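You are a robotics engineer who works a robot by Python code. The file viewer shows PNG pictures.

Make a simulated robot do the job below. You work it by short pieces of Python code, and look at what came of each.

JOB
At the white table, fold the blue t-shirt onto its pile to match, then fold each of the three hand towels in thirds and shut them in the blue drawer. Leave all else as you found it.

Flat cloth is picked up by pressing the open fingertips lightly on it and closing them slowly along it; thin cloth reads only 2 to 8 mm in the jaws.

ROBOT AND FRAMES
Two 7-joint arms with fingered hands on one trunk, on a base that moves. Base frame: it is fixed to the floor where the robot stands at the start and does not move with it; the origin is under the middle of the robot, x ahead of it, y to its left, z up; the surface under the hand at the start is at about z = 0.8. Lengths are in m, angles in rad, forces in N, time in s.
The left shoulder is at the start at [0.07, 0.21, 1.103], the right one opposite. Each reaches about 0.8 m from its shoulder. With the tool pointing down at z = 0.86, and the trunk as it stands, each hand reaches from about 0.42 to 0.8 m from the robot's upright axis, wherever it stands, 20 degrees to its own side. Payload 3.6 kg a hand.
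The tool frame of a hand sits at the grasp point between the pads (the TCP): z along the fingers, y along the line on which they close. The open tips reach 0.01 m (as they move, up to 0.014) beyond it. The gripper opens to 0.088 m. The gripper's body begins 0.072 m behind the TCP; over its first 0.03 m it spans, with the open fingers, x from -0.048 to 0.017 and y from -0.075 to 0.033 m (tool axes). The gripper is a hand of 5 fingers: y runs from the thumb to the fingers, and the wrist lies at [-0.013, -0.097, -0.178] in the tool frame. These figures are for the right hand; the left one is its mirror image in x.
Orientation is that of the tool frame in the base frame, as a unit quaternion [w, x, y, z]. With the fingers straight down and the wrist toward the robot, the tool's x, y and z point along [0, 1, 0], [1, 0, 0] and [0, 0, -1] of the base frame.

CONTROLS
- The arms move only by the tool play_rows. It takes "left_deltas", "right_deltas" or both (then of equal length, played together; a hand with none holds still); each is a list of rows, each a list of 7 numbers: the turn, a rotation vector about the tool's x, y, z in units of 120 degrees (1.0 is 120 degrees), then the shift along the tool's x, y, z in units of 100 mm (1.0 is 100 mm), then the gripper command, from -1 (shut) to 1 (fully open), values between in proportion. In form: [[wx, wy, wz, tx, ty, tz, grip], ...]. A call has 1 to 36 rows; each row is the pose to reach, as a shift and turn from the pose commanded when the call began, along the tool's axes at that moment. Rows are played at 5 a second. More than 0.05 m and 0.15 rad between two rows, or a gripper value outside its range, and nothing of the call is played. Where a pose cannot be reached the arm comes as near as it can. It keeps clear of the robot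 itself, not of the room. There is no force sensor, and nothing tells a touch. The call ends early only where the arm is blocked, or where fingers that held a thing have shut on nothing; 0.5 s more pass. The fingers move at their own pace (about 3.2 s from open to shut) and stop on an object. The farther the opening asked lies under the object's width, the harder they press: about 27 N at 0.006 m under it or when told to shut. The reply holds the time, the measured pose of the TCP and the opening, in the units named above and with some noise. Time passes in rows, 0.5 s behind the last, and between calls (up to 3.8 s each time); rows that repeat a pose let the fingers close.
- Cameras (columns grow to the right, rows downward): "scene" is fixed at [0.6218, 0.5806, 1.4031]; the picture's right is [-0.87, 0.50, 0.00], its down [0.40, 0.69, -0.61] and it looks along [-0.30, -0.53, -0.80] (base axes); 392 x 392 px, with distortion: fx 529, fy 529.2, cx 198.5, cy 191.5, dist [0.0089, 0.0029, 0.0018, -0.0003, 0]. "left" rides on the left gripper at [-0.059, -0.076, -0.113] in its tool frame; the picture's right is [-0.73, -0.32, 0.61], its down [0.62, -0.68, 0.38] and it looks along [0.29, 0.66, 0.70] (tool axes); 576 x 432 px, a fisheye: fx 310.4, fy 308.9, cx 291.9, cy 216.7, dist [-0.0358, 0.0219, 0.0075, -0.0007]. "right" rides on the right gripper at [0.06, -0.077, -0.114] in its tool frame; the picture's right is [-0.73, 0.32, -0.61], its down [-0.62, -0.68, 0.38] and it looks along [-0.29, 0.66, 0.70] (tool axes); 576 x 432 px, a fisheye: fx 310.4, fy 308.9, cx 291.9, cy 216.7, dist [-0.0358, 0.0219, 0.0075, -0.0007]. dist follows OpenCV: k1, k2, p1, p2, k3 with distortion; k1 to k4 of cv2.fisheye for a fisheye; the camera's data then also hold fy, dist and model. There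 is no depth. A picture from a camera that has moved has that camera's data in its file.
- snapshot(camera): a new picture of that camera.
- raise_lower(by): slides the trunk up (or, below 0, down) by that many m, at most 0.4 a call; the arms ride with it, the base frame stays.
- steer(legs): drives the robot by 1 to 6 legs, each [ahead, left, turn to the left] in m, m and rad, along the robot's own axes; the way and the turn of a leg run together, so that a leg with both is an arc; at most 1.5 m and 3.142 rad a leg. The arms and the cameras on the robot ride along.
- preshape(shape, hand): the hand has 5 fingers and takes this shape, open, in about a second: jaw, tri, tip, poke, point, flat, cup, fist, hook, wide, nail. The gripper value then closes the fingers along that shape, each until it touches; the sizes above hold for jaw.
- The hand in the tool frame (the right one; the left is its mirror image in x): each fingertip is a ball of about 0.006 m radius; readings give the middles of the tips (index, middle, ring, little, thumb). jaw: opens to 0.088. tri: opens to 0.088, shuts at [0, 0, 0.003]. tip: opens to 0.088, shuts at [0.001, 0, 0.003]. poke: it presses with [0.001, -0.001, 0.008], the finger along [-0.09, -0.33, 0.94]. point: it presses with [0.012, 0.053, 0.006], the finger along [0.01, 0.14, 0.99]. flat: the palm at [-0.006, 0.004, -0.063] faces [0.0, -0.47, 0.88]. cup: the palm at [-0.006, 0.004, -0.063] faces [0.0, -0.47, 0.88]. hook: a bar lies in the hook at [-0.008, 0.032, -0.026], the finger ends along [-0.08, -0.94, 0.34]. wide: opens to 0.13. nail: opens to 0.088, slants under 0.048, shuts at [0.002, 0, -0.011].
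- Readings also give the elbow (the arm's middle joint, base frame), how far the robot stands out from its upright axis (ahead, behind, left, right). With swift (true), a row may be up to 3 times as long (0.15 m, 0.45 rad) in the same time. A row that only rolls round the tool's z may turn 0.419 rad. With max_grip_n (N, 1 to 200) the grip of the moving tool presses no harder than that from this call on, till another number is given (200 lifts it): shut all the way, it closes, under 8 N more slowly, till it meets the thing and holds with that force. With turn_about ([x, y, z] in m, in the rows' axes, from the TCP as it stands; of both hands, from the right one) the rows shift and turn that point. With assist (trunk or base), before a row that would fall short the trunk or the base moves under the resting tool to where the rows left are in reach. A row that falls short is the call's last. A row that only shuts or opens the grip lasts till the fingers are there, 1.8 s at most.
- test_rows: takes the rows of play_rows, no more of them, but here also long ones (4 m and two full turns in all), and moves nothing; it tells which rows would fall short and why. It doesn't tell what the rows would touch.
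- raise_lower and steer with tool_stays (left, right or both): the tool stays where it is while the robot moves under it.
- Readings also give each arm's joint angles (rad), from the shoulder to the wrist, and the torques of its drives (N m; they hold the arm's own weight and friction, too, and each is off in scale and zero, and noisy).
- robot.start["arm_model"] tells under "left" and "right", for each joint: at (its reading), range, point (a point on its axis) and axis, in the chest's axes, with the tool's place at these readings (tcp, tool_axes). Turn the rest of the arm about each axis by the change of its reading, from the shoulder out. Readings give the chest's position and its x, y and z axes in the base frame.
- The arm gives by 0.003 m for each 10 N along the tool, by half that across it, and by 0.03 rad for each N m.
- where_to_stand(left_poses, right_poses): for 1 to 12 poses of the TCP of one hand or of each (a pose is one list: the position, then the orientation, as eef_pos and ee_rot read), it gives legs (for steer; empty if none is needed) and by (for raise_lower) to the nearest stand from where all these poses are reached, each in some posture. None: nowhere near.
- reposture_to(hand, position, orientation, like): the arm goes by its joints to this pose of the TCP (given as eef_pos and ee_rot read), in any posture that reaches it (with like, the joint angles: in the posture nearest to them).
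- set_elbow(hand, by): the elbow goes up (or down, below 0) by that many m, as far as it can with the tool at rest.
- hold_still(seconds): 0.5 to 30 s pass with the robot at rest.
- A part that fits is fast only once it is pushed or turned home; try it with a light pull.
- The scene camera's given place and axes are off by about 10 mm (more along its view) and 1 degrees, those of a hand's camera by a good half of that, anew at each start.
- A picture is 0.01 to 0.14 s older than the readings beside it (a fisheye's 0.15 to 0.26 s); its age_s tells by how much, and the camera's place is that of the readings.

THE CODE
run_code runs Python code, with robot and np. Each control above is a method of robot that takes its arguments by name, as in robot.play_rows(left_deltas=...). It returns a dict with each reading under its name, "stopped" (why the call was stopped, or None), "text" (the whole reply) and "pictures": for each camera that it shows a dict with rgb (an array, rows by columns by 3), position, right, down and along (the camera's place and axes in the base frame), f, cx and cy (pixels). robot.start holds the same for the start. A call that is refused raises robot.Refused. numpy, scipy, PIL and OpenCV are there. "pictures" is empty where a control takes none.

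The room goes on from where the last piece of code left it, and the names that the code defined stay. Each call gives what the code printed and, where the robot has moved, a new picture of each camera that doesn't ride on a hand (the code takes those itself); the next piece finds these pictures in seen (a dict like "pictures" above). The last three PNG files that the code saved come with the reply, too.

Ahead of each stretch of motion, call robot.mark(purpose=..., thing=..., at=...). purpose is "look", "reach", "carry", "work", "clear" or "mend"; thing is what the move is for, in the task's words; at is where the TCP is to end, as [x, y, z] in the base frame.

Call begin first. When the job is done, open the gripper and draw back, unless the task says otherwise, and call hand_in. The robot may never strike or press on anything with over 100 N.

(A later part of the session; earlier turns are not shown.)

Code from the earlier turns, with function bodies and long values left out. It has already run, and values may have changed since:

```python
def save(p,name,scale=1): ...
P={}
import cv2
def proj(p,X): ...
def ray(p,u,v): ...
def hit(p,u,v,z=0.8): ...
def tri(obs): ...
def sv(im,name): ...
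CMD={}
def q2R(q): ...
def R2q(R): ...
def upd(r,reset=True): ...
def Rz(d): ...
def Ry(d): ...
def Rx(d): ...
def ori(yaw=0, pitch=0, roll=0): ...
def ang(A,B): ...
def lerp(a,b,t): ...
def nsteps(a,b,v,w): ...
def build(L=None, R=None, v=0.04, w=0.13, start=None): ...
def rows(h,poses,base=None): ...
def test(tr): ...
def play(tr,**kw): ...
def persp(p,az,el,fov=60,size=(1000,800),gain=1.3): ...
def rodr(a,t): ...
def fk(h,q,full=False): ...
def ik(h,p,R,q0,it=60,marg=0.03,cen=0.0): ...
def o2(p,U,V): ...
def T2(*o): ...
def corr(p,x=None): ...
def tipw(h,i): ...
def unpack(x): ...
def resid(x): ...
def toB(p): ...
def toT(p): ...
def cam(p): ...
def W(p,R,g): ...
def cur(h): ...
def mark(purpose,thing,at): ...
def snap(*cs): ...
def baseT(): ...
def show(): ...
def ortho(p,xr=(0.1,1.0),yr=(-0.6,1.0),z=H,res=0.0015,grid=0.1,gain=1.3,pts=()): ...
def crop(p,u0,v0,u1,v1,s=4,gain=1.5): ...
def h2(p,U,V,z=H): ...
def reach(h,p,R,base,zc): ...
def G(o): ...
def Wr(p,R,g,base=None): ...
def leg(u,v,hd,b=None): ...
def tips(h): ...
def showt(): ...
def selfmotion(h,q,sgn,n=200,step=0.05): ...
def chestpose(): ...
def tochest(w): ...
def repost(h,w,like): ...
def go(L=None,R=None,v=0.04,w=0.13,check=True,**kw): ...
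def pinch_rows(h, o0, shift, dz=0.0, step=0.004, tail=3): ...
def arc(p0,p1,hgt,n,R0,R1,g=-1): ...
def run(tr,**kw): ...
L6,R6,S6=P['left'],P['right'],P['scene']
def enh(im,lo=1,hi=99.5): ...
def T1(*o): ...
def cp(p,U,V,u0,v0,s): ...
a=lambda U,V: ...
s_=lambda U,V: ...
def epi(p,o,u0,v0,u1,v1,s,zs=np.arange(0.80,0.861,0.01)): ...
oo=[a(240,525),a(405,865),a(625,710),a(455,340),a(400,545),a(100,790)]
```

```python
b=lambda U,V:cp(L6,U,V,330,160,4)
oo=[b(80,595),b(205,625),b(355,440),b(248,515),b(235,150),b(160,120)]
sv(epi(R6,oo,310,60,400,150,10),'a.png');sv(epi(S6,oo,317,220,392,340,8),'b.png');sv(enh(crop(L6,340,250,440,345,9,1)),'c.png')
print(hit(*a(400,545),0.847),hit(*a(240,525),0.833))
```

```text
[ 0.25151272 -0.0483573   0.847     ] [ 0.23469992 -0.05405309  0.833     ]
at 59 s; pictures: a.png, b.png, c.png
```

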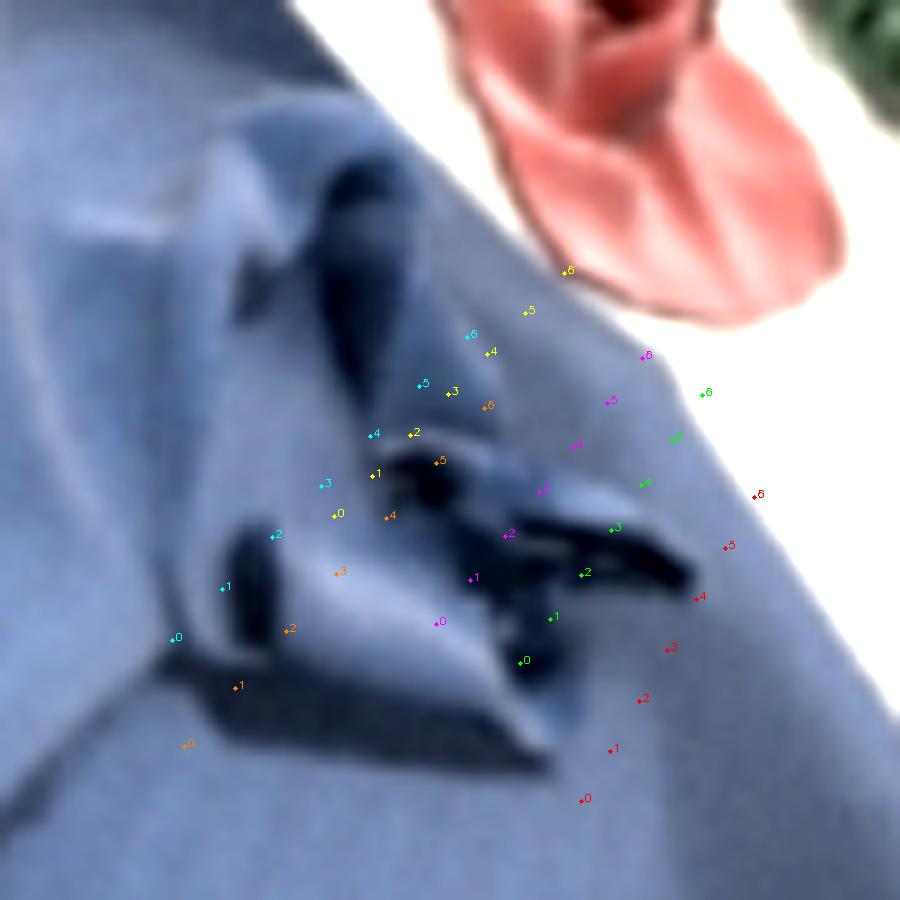

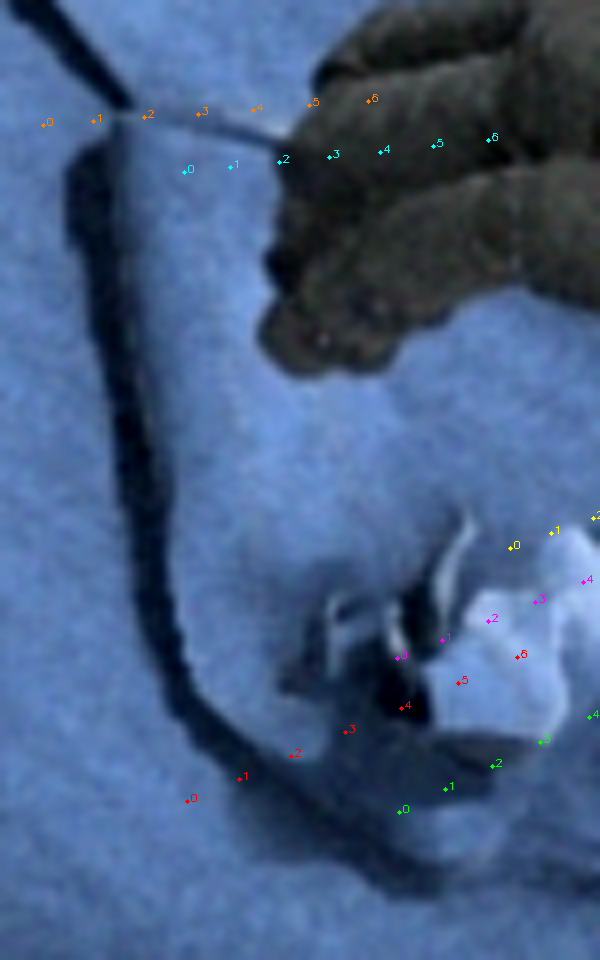

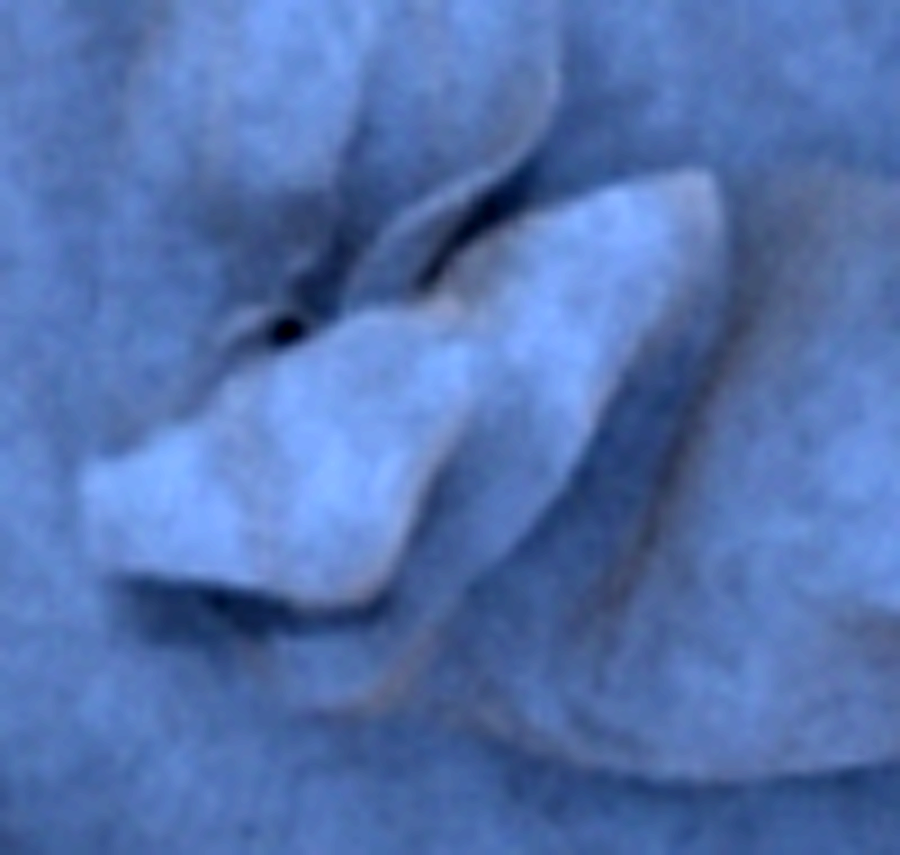

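```python
print(hit(*b(80,595),0.844),hit(*b(205,625),0.835),hit(*b(248,515),0.835),hit(*b(355,440),0.822))
tp=(hit(*b(80,595),0.844)+hit(*b(205,625),0.835)+hit(*b(248,515),0.835))/3; print(tp)
mark('mend','the blue t-shirt: take the curled sleeve tip and hem corner',[tp[0],tp[1],0.837])
go([W([tp[0],tp[1],0.837],ori(-90),G(0.045))],[W([0.247,-0.055,0.837],ori(90),G(0.04))],v=0.025)
snap('left','right','scene')
sv(np.hstack([enh(crop(P['left'],200,160,440,400,3,1)),enh(crop(P['right'],160,160,400,400,3,1))]),'a.png')
show()
```

```text
[0.40186177 0.39971106 0.844     ] [0.38564431 0.4157446  0.835     ] [0.36822455 0.40218982 0.835     ] [0.34491762 0.39782981 0.822     ]
[0.38524354 0.40588182 0.838     ]
t 61.6 stopped None baseT [-0.19   0.184  0.118] chest z 1.2023
left [0.3855 0.4078 0.8371] cmd [0.3852 0.4059 0.837 ] angerr 0.007 open 0.0447 q [1.197, 0.656, -1.51, 0.939, 2.108, -1.15, -1.527] elbow [0.12 0.56 1.11]
right [ 0.2483 -0.0533  0.8376] cmd [ 0.247 -0.055  0.837] angerr 0.008 open 0.0406 q [1.384, 1.086, -1.927, 1.714, 2.112, -0.768, -1.33] elbow [ 0.04 -0.29  1.16]
at 62 s; pictures: scene, a.png
```

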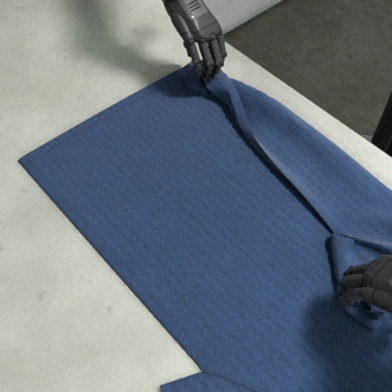

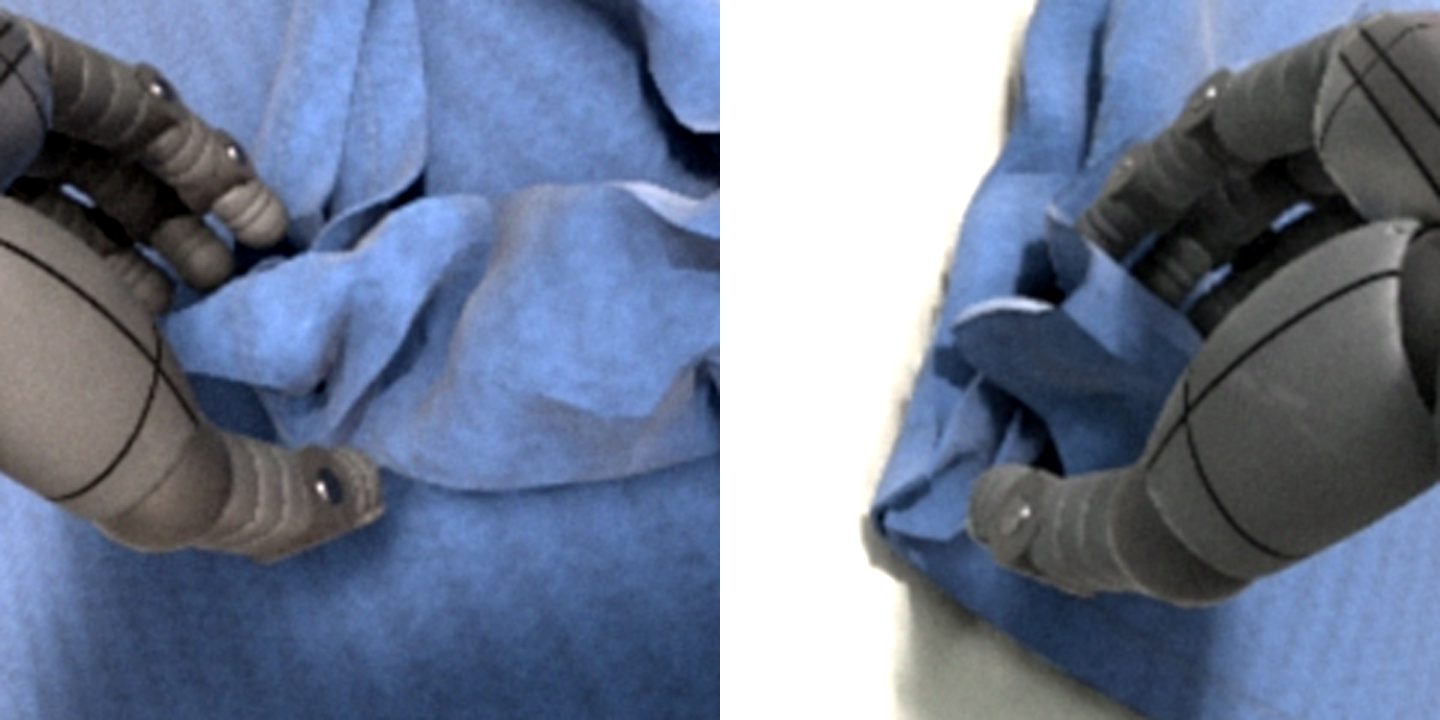

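```python
play({'left':pinch_rows('left',0.045,0,0,0.005,3),'right':pinch_rows('right',0.045,0,0,0.005,3)[:0]+[[CMD['right'][0],CMD['right'][1],G(o)] for o in (0.035,0.03,0.025,0.02,0.015,0,0,0,0)]})
show()
mark('mend','the blue t-shirt: raise the near side to hang straight',[0.20,0.43,0.99])
go([W([0.33,0.42,0.92],ori(-90),-1),W([0.195,0.43,0.99],ori(-90),-1)],[W([0.235,-0.07,0.865],ori(90),-1),W([0.19,-0.08,0.885],ori(90),-1)],v=0.025)
show()
snap('left','right','scene')
save(P['left'],'left.png',2);save(P['right'],'right.png',2);save(P['scene'],'scene.png',2)
```

```text
t 65.5 stopped None baseT [-0.19   0.184  0.118] chest z 1.2023
left [0.3856 0.4079 0.8371] cmd [0.3852 0.4059 0.837 ] angerr 0.007 open 0.0038 q [1.197, 0.656, -1.51, 0.939, 2.108, -1.15, -1.527] elbow [0.12 0.56 1.11]
right [ 0.248  -0.0534  0.837 ] cmd [ 0.247 -0.055  0.837] angerr 0.008 open 0.0023 q [1.382, 1.087, -1.927, 1.714, 2.11, -0.766, -1.332] elbow [ 0.04 -0.29  1.16]
t 68.6 stopped None baseT [-0.19   0.184  0.118] chest z 1.2029
left [0.1947 0.4309 0.9905] cmd [0.195 0.43  0.99 ] angerr 0.006 open 0.0032 q [1.398, 1.389, -1.494, 2.073, 2.037, -1.124, -1.028] elbow [-0.04  0.69  1.19]
right [ 0.1908 -0.0781  0.8861] cmd [ 0.19  -0.08   0.885] angerr 0.006 open 0.0 q [1.501, 1.335, -1.953, 1.981, 2.025, -0.838, -1.244] elbow [-0.02 -0.32  1.18]
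at 69 s; pictures: scene, left.png, right.png, scene.png
```

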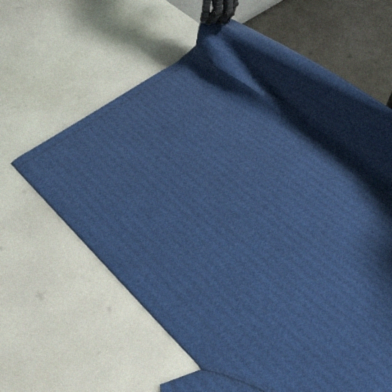

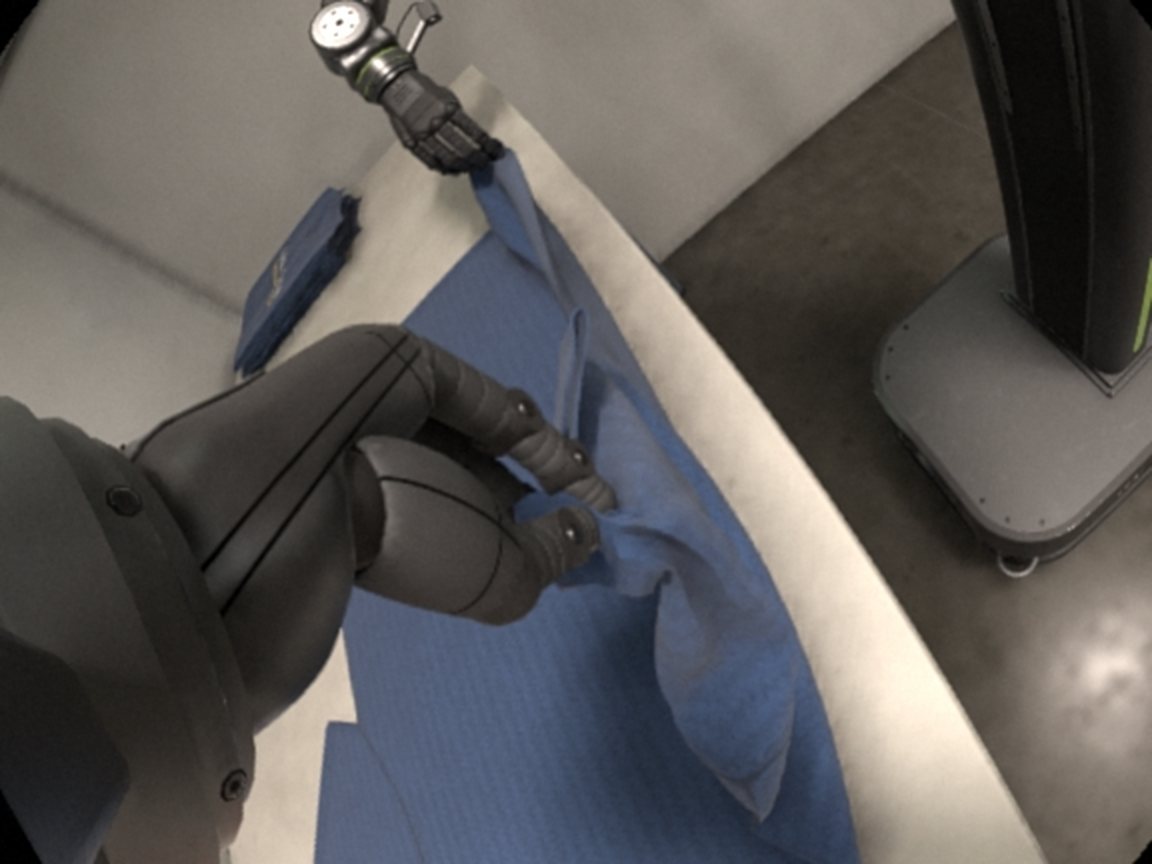

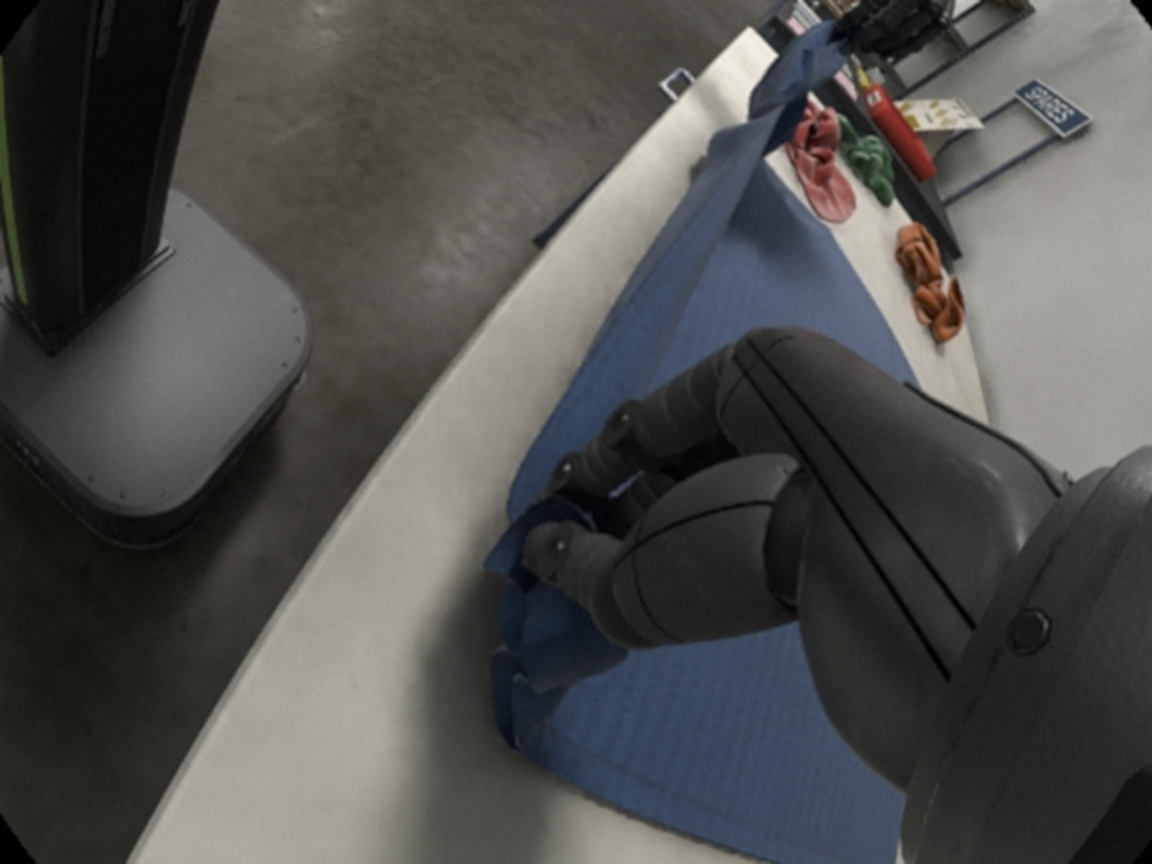

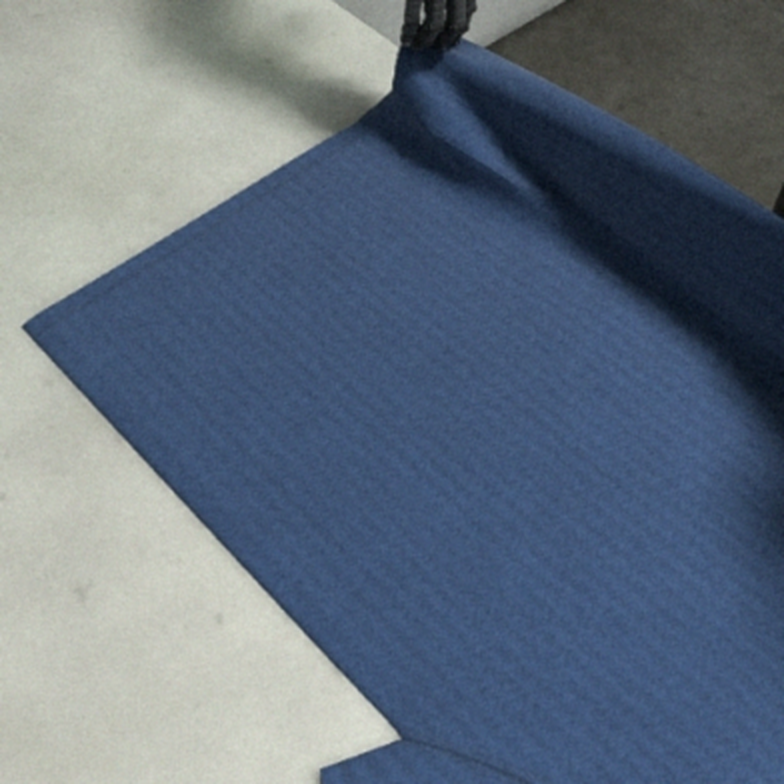

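```python
sv(ortho(P['right'],xr=(0.1,0.75),yr=(-0.2,0.7),res=0.001,z=0.803,grid=0.05,gain=1.5),'a.png')
sv(ortho(P['left'],xr=(0.1,0.75),yr=(-0.2,0.7),res=0.001,z=0.803,grid=0.05,gain=1.5),'b.png')
print(h2(P['scene'],23,326,0.802),h2(P['scene'],401,738,0.802))
T2((P['left'],580,310),(P['right'],752,112));T2((P['left'],585,360),(P['right'],752,118))
```

```text
[ 0.58931888 -0.10412043  0.802     ] [0.5862108  0.31098079 0.802     ]
[0.1848 0.2507 0.9071] [0.0036 0.0036]
[0.1946 0.2767 0.899 ] [0.0073 0.0073]
at 69 s; pictures: a.png, b.png
```

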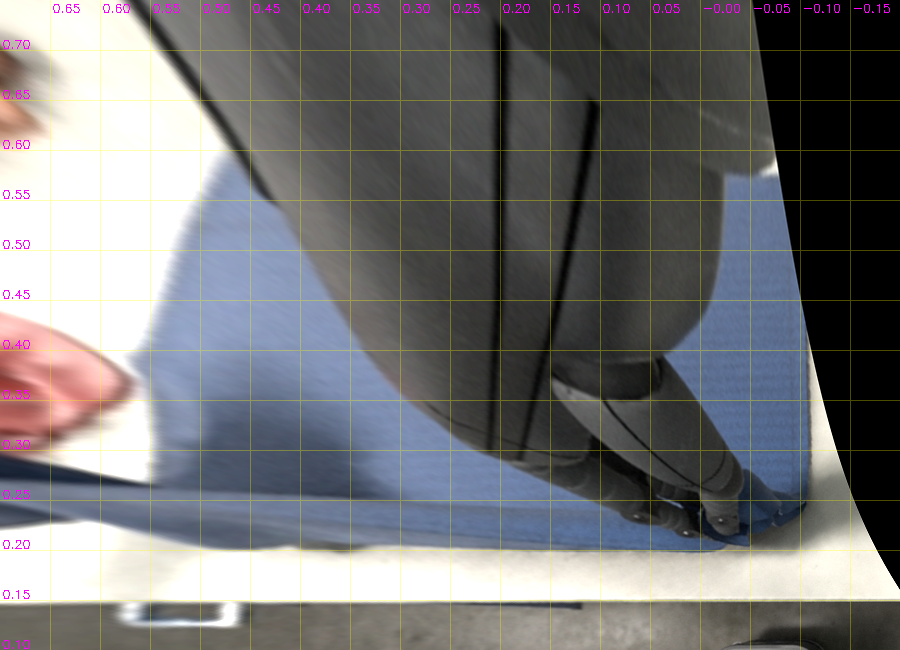

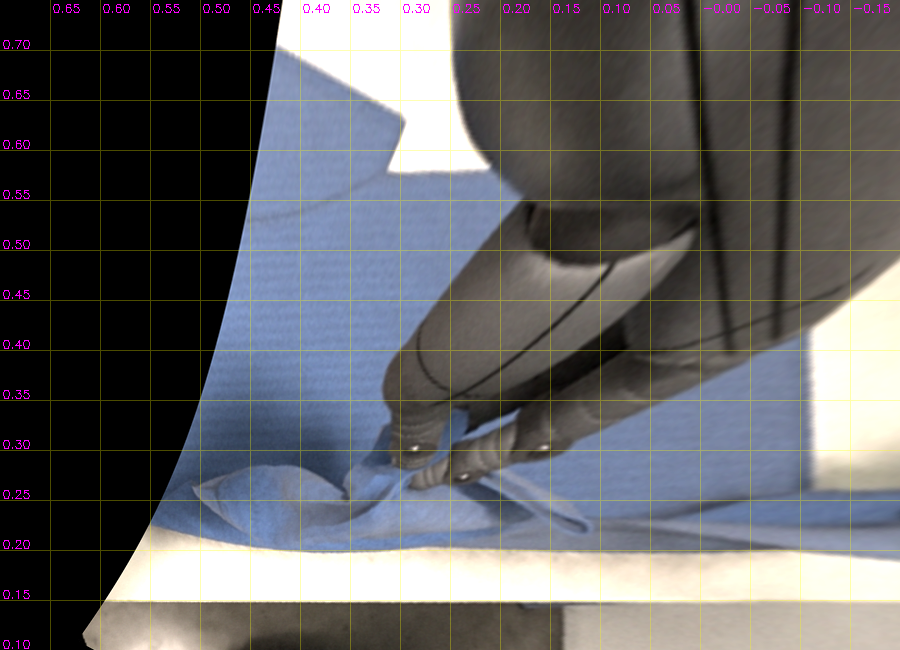

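```python
mark('work','the blue t-shirt: lay the near side down',[0.42,0.42,0.818])
go([W([0.28,0.43,0.975],ori(-90),-1),W([0.36,0.425,0.915],ori(-90,0,3),-1),W([0.405,0.422,0.85],ori(-90,0,6),-1),W([0.42,0.42,0.818],ori(-90,0,8),-1)],
   [W([0.22,-0.08,0.88],ori(90,0,5),-1),W([0.255,-0.08,0.86],ori(90,0,12),-1),W([0.272,-0.08,0.835],ori(90,0,18),-1),W([0.277,-0.08,0.82],ori(90,0,20),-1)],v=0.026)
show()
snap('left','right','scene')
save(P['left'],'left.png',2);save(P['right'],'right.png',2)
sv(ortho(P['right'],xr=(0.1,0.75),yr=(-0.2,0.7),res=0.001,z=0.803,grid=0.05,gain=1.5),'a.png')
```

```text
t 72.5 stopped None baseT [-0.19   0.184  0.118] chest z 1.2026
left [0.4196 0.4219 0.8184] cmd [0.42  0.42  0.818] angerr 0.003 open 0.0032 q [1.157, 0.581, -1.452, 0.749, 2.114, -1.1, -1.731] elbow [0.13 0.54 1.1 ]
right [ 0.2774 -0.0782  0.8219] cmd [ 0.277 -0.08   0.82 ] angerr 0.005 open 0.0 q [1.318, 0.819, -1.902, 1.154, 2.391, -1.213, -1.449] elbow [ 0.1  -0.23  1.14]
at 73 s; pictures: scene, left.png, right.png, a.png
```

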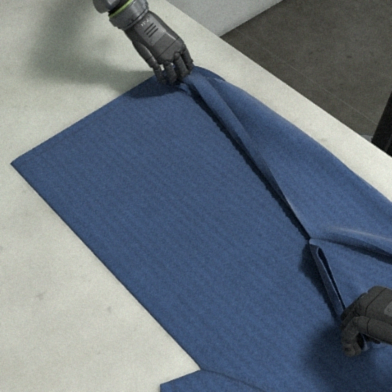

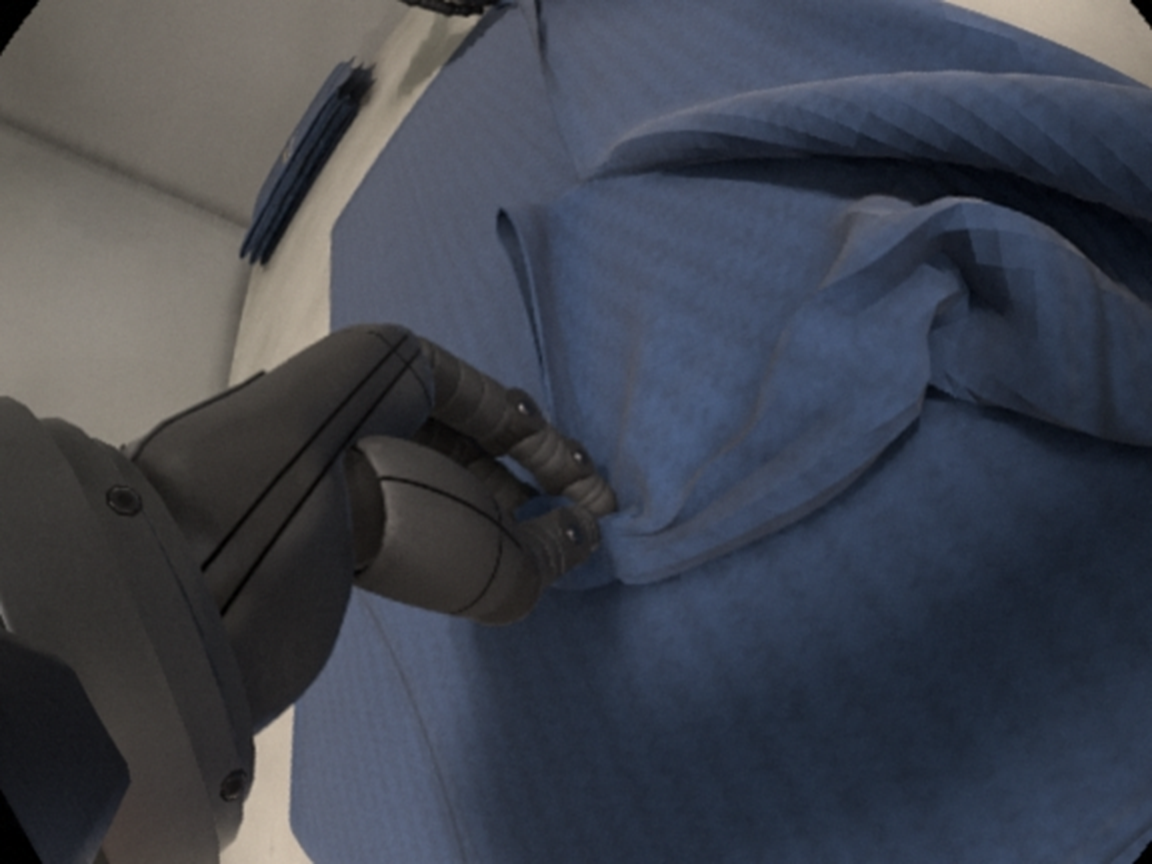

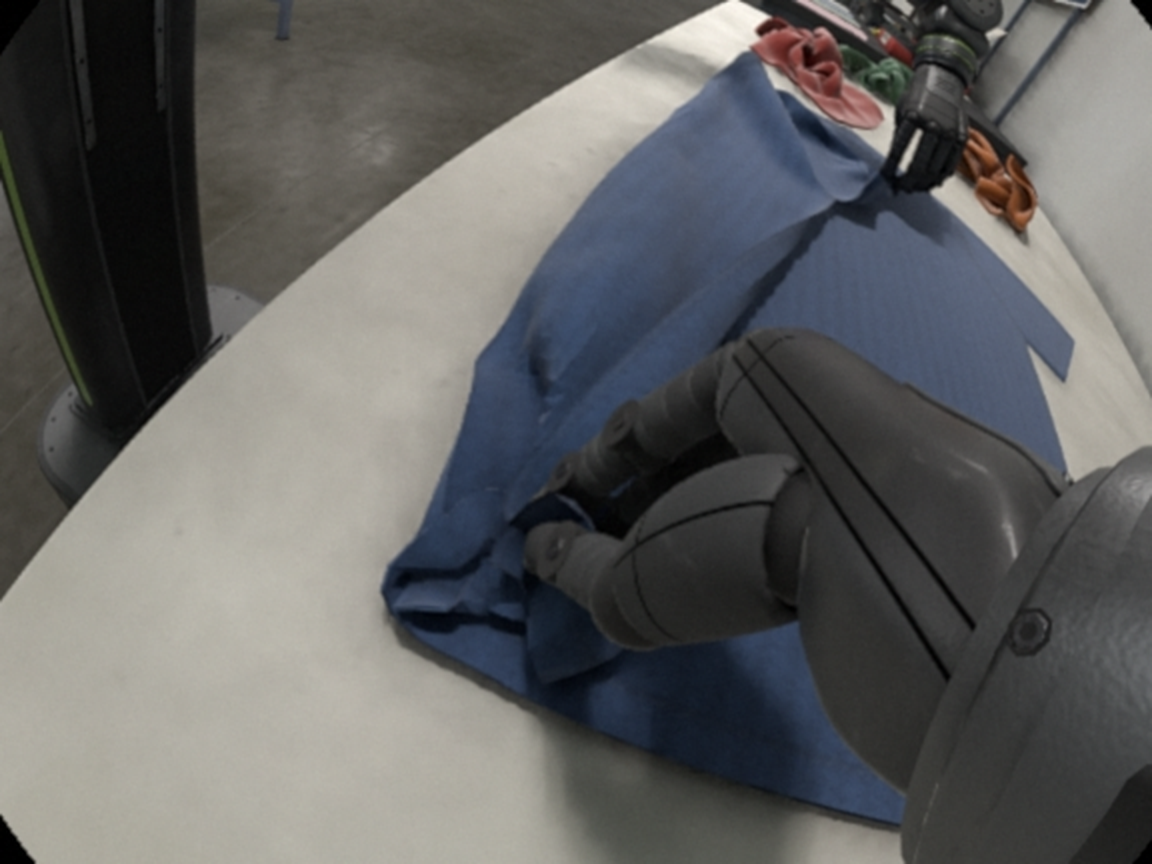

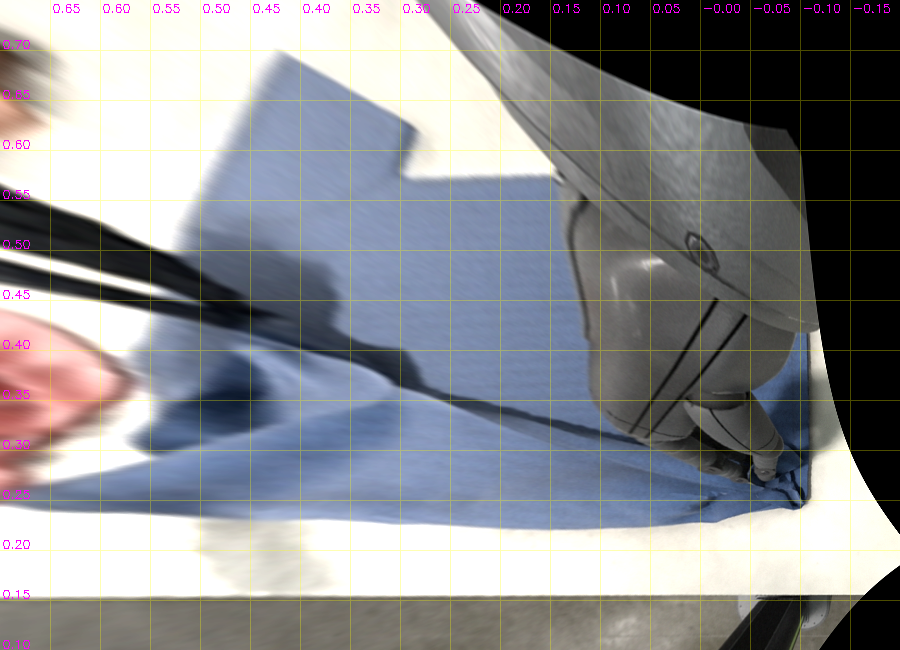

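```python
mark('mend','the blue t-shirt: lay the near side with a slack edge',[0.422,0.405,0.818])
go([W([0.35,0.41,0.92],ori(-90),-1),W([0.19,0.41,1.0],ori(-90),-1)],[W([0.25,-0.05,0.855],ori(90,0,10),-1),W([0.18,-0.045,0.878],ori(90),-1)],v=0.028)
snap('left','right','scene'); La,Ra,Sa=P['left'],P['right'],P['scene']
go([W([0.28,0.41,0.98],ori(-90),-1),W([0.36,0.407,0.92],ori(-90,0,3),-1),W([0.405,0.405,0.855],ori(-90,0,6),-1),W([0.42,0.405,0.818],ori(-90,0,8),-1)],
   [W([0.215,-0.045,0.875],ori(90,0,5),-1),W([0.25,-0.045,0.857],ori(90,0,12),-1),W([0.267,-0.045,0.835],ori(90,0,18),-1),W([0.272,-0.045,0.82],ori(90,0,20),-1)],v=0.026)
show()
snap('left','right','scene')
save(P['left'],'left.png',2);save(P['right'],'right.png',2)
sv(ortho(P['right'],xr=(0.1,0.75),yr=(-0.2,0.7),res=0.001,z=0.803,grid=0.05,gain=1.5),'a.png')
```

```text
t 79.3 stopped None baseT [-0.19   0.184  0.118] chest z 1.2036
left [0.4198 0.4071 0.8186] cmd [0.42  0.405 0.818] angerr 0.006 open 0.0032 q [1.159, 0.571, -1.461, 0.78, 2.1, -1.073, -1.693] elbow [0.13 0.53 1.1 ]
right [ 0.2727 -0.0438  0.8212] cmd [ 0.272 -0.045  0.82 ] angerr 0.009 open 0.0 q [1.323, 0.791, -1.908, 1.234, 2.37, -1.141, -1.368] elbow [ 0.11 -0.23  1.14]
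at 79 s; pictures: scene, left.png, right.png, a.png
```

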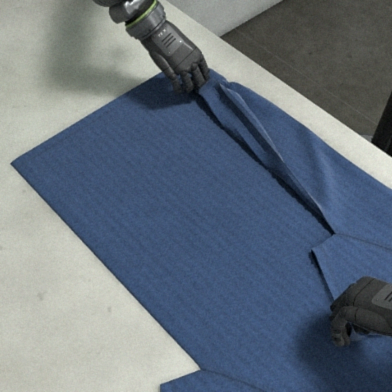

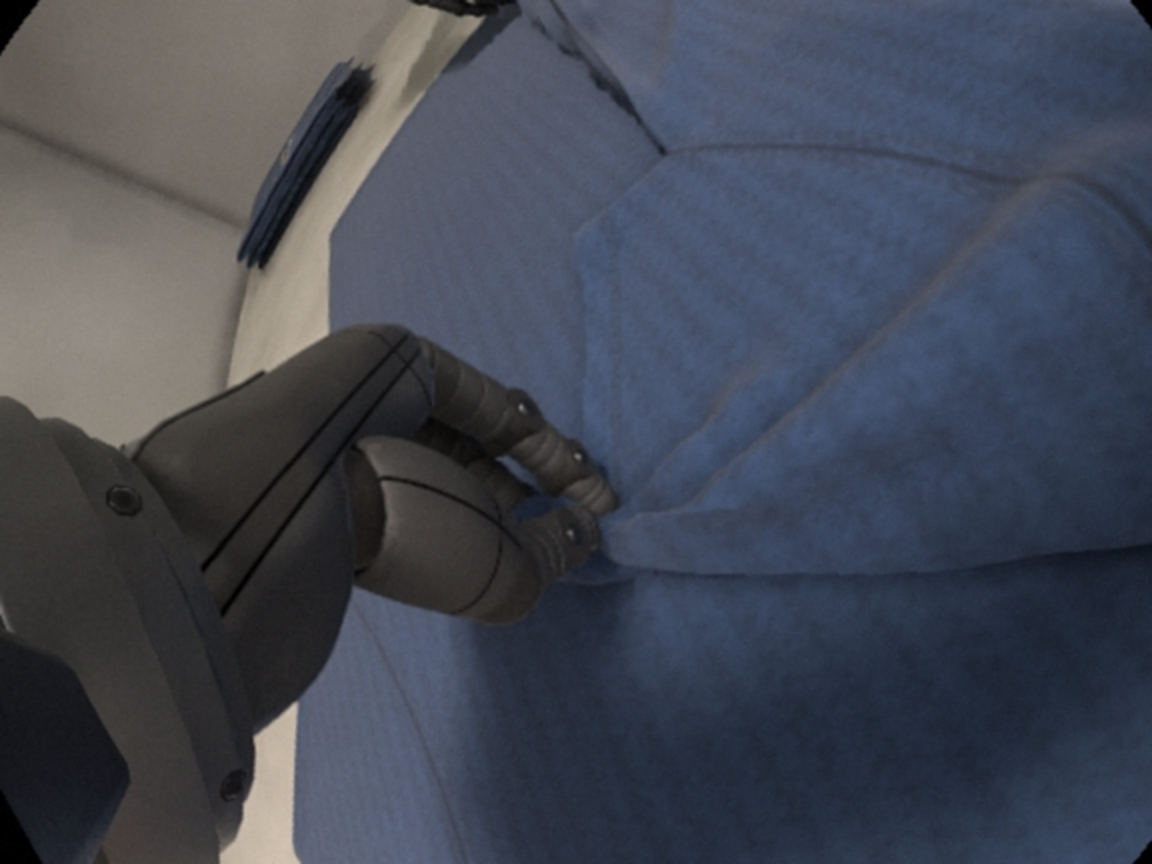

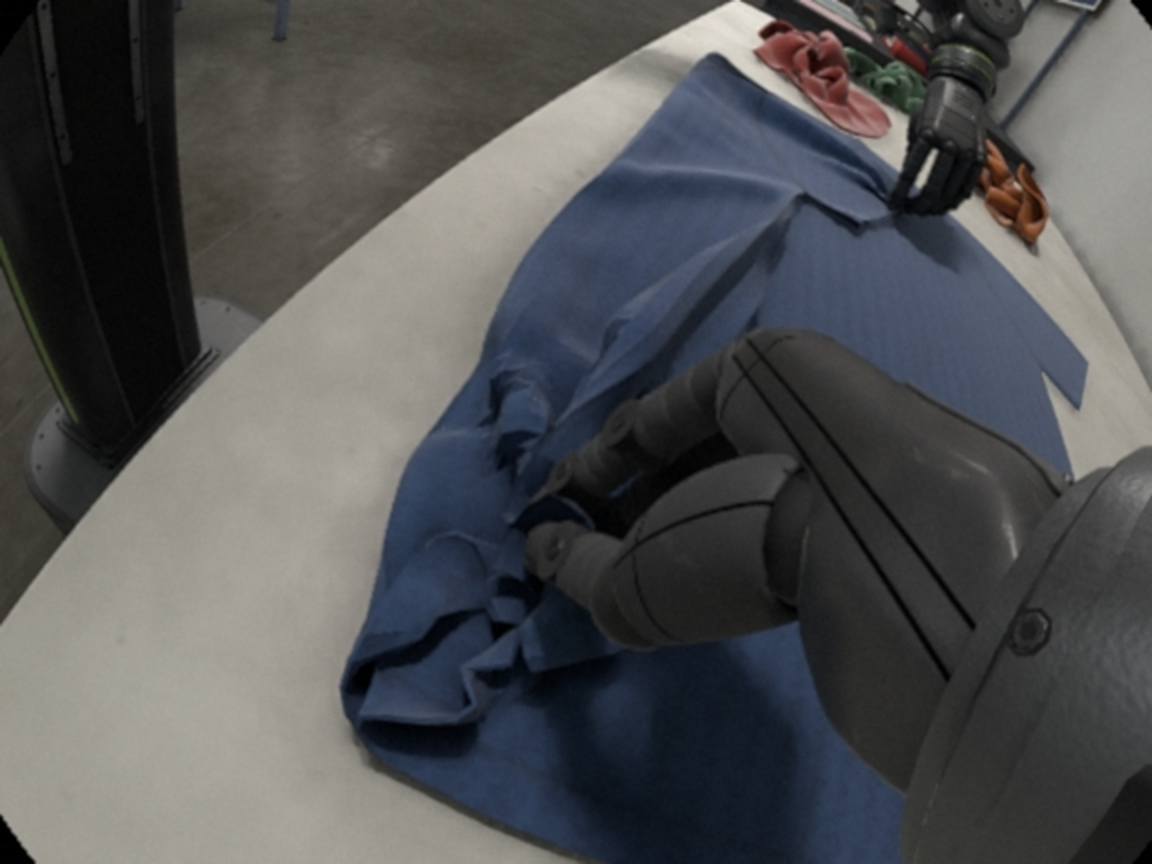

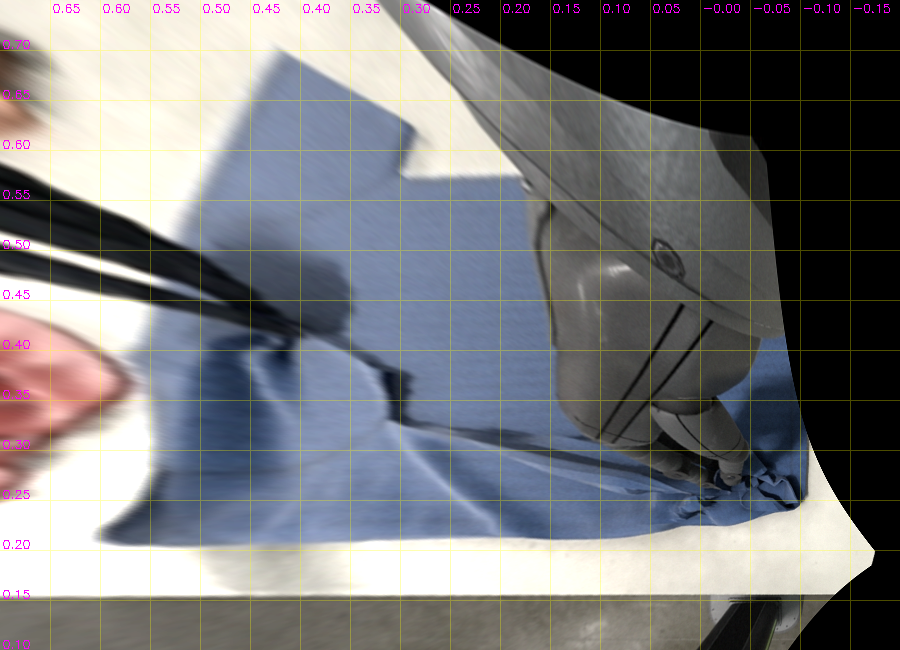

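```python
mark('clear','the blue t-shirt',[0.36,-0.07,0.93])
go([W([0.42,0.405,0.819],ori(-90,0,8),G(0.02)),W([0.422,0.407,0.823],ori(-90,0,8),G(0.04)),W([0.425,0.41,0.86],ori(-90,0,8),G(0.045)),W([0.42,0.42,0.94],ori(-90,0,8),G(0.045))],
   [W([0.276,-0.058,0.82],ori(90,0,15),G(0.012)),W([0.285,-0.07,0.82],ori(90,0,8),G(0.04)),W([0.32,-0.09,0.83],ori(90),G(0.045)),W([0.36,-0.09,0.94],ori(90),G(0.045))],v=[0.004,0.004,0.012,0.03])
show()
snap('left','right','scene')
save(P['left'],'left.png',2);save(P['right'],'right.png',2)
sv(ortho(P['scene'],xr=(0.1,0.8),yr=(-0.2,0.5),res=0.0007,z=0.803,grid=0.05,gain=1.5),'a.png')
```

```text
t 83.2 stopped None baseT [-0.19   0.184  0.118] chest z 1.2031
left [0.4204 0.4218 0.9401] cmd [0.42 0.42 0.94] angerr 0.008 open 0.0441 q [1.361, 0.74, -1.464, 1.051, 2.068, -1.192, -1.466] elbow [0.12 0.58 1.16]
right [ 0.361  -0.0877  0.9405] cmd [ 0.36 -0.09  0.94] angerr 0.008 open 0.0444 q [1.55, 0.899, -1.817, 1.246, 2.304, -1.166, -1.45] elbow [ 0.1  -0.25  1.19]
at 83 s; pictures: scene, left.png, right.png, a.png
```

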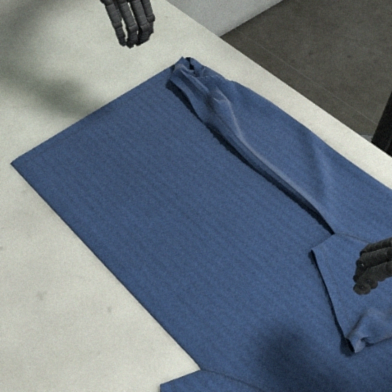

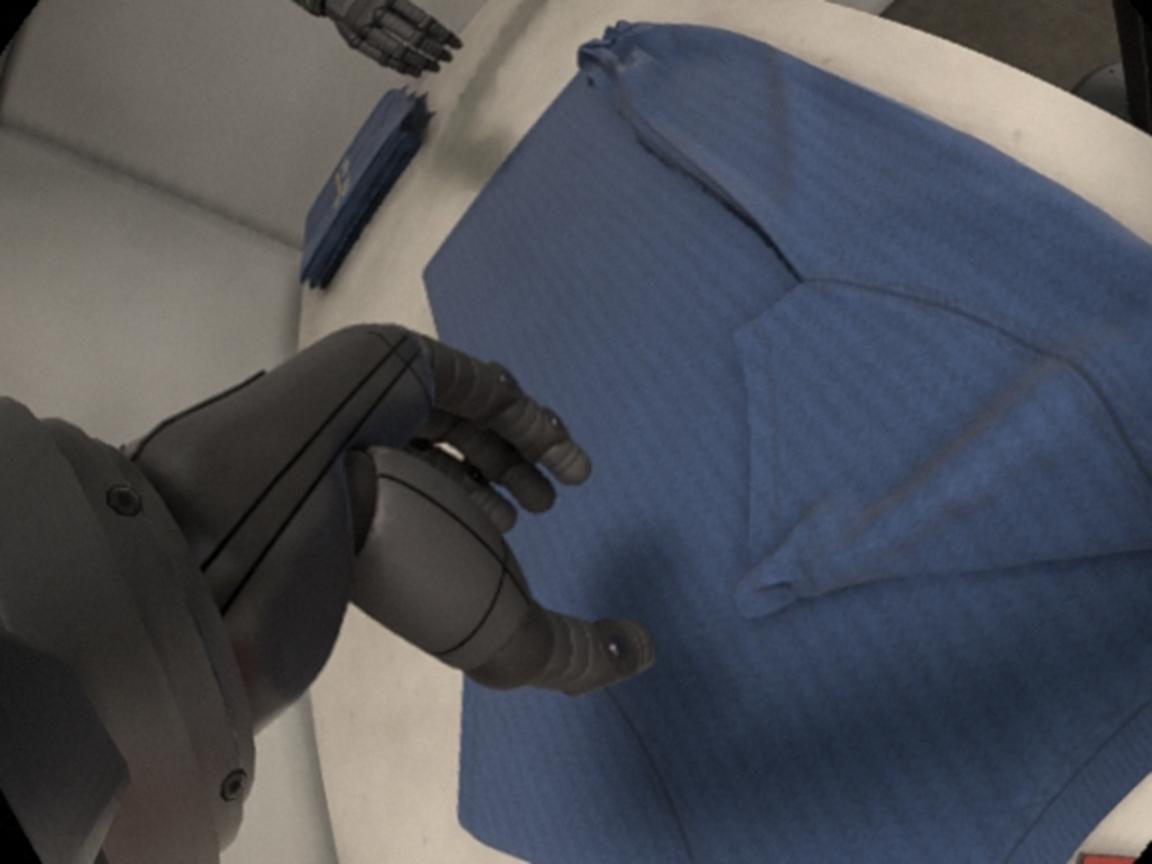

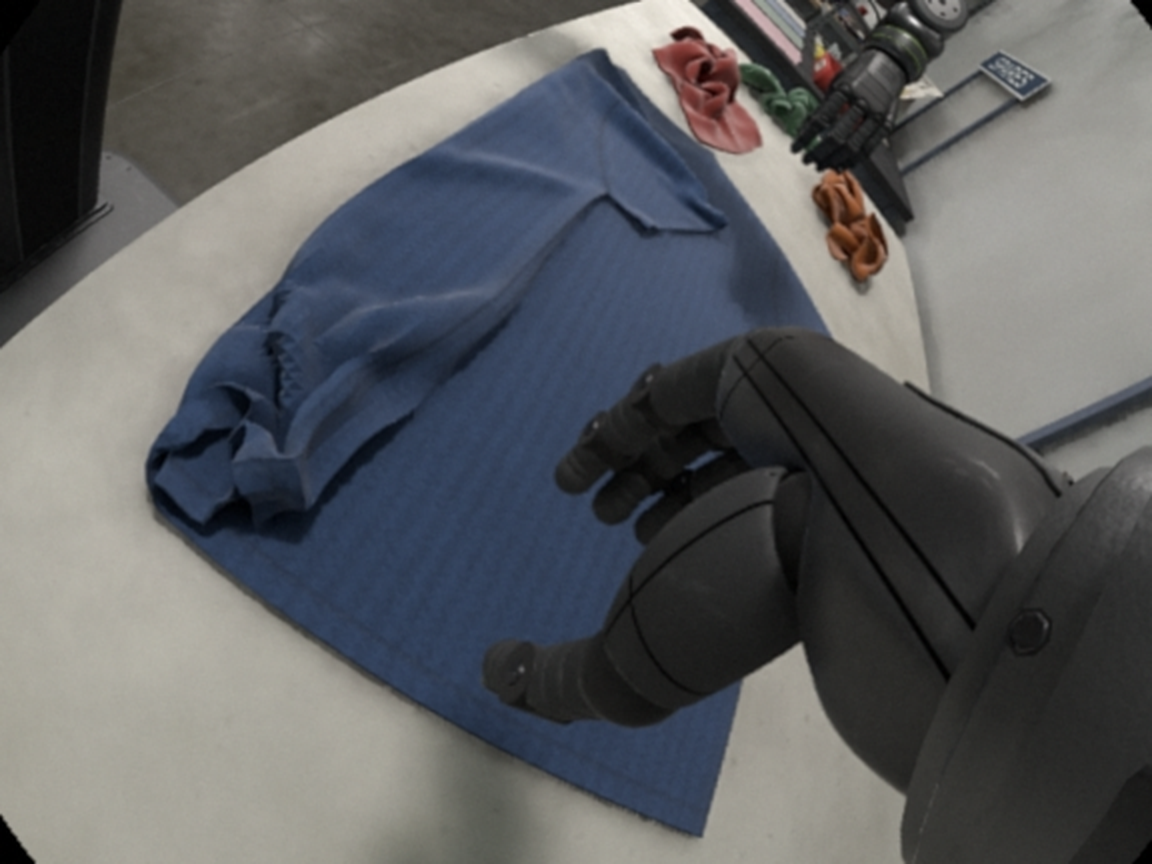

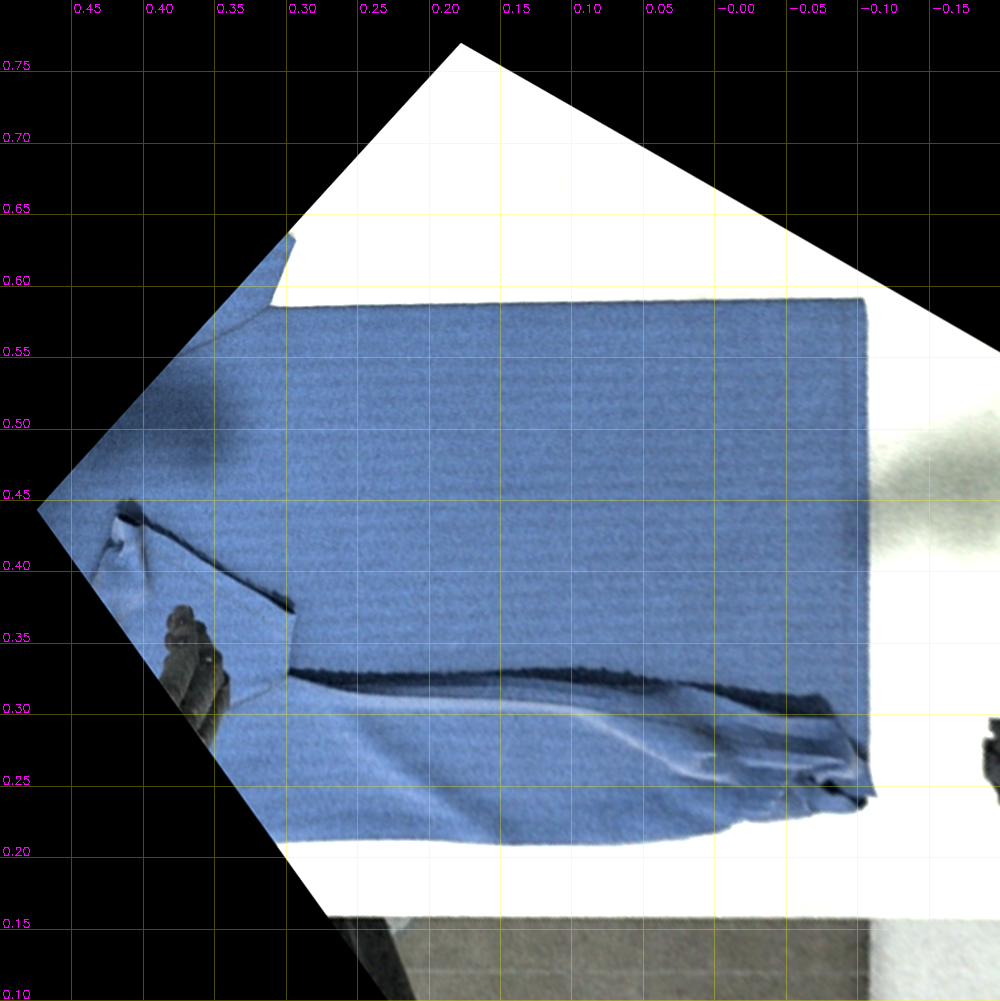

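```python
mark('reach','the blue t-shirt: far sleeve and far hem corner',[0.56,-0.07,0.86])
upd(robot.steer(legs=[leg(0.005,0.18,0)]));show()
g=G(0.035)
tr=build([W([0.675,0.425,0.865],ori(0),g)],[W([0.555,-0.072,0.865],ori(0),g)],w=0.145)
t2=build([W([0.675,0.425,0.865],ori(0),g),W([0.682,0.425,0.808],ori(0),g),W([0.48,0.425,0.97],ori(0),g),W([0.315,0.425,0.82],ori(0),g),W([0.25,0.425,0.82],ori(0,-10),g)],
 [W([0.555,-0.072,0.865],ori(0),g),W([0.56,-0.072,0.808],ori(0),g),W([0.48,-0.072,0.86],ori(0),g),W([0.427,-0.072,0.82],ori(0),g),W([0.36,-0.072,0.82],ori(0,-10),g)],w=0.145)
r=test(t2)
```

```text
t 85.4 stopped None baseT [0.008 0.178 0.404] chest z 1.2031
left [0.6167 0.4195 0.9396] cmd [0.6167 0.4195 0.9396] angerr 0.000 open 0.0441 q [1.361, 0.738, -1.464, 1.049, 2.07, -1.192, -1.466] elbow [0.32 0.57 1.16]
right [ 0.5584 -0.0896  0.9396] cmd [ 0.5584 -0.0896  0.9396] angerr 0.000 open 0.0444 q [1.548, 0.897, -1.815, 1.244, 2.304, -1.166, -1.45] elbow [ 0.29 -0.25  1.19]
left hand would fall short: row 27, 28 (row 27: joint 4 at its end (1 is at the shoulder); short by 0.005 m and 0.017 rad; the last pose is in reach with the trunk moved by 0.05 m; with assist the robot looks for a place from which the rows are in reach)
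left fingertips at the last pose, as now bent (base frame): [[0.184, 0.468, 0.812], [0.182, 0.483, 0.811], [0.18, 0.495, 0.815], [0.18, 0.509, 0.825], [0.128, 0.461, 0.823]]
right fingertips at the last pose, as now bent (base frame): [[0.392, 0.013, 0.813], [0.395, 0.0, 0.813], [0.399, -0.014, 0.816], [0.404, -0.025, 0.825], [0.338, -0.003, 0.824]]
at 85 s; pictures: scene
```

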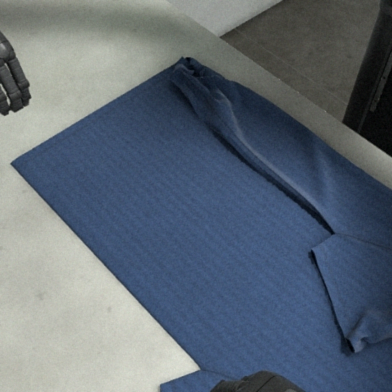

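```python
run(tr);show()
snap('left','right','scene')
sv(ortho(P['left'],xr=(0.5,0.8),yr=(0.25,0.6),res=0.0005,z=0.802,grid=0.05,gain=1.5),'a.png')
sv(ortho(P['right'],xr=(0.4,0.75),yr=(-0.2,0.2),res=0.0005,z=0.802,grid=0.05,gain=1.5),'b.png')
sv(ortho(P['right'],xr=(0.4,0.95),yr=(0.0,0.8),res=0.001,z=0.802,grid=0.05,gain=1.5),'c.png')
```

```text
t 88.2 stopped None baseT [0.008 0.178 0.404] chest z 1.2009
left [0.6741 0.4249 0.8655] cmd [0.675 0.425 0.865] angerr 0.003 open 0.0354 q [1.407, 0.665, -1.82, 1.213, 1.04, -0.693, 0.883] elbow [0.33 0.56 1.15]
right [ 0.5546 -0.0717  0.8656] cmd [ 0.555 -0.072  0.865] angerr 0.003 open 0.0351 q [1.48, 0.984, -1.963, 1.831, 0.689, -0.829, 1.309] elbow [ 0.27 -0.27  1.17]
at 88 s; pictures: scene, a.png, b.png, c.png
```

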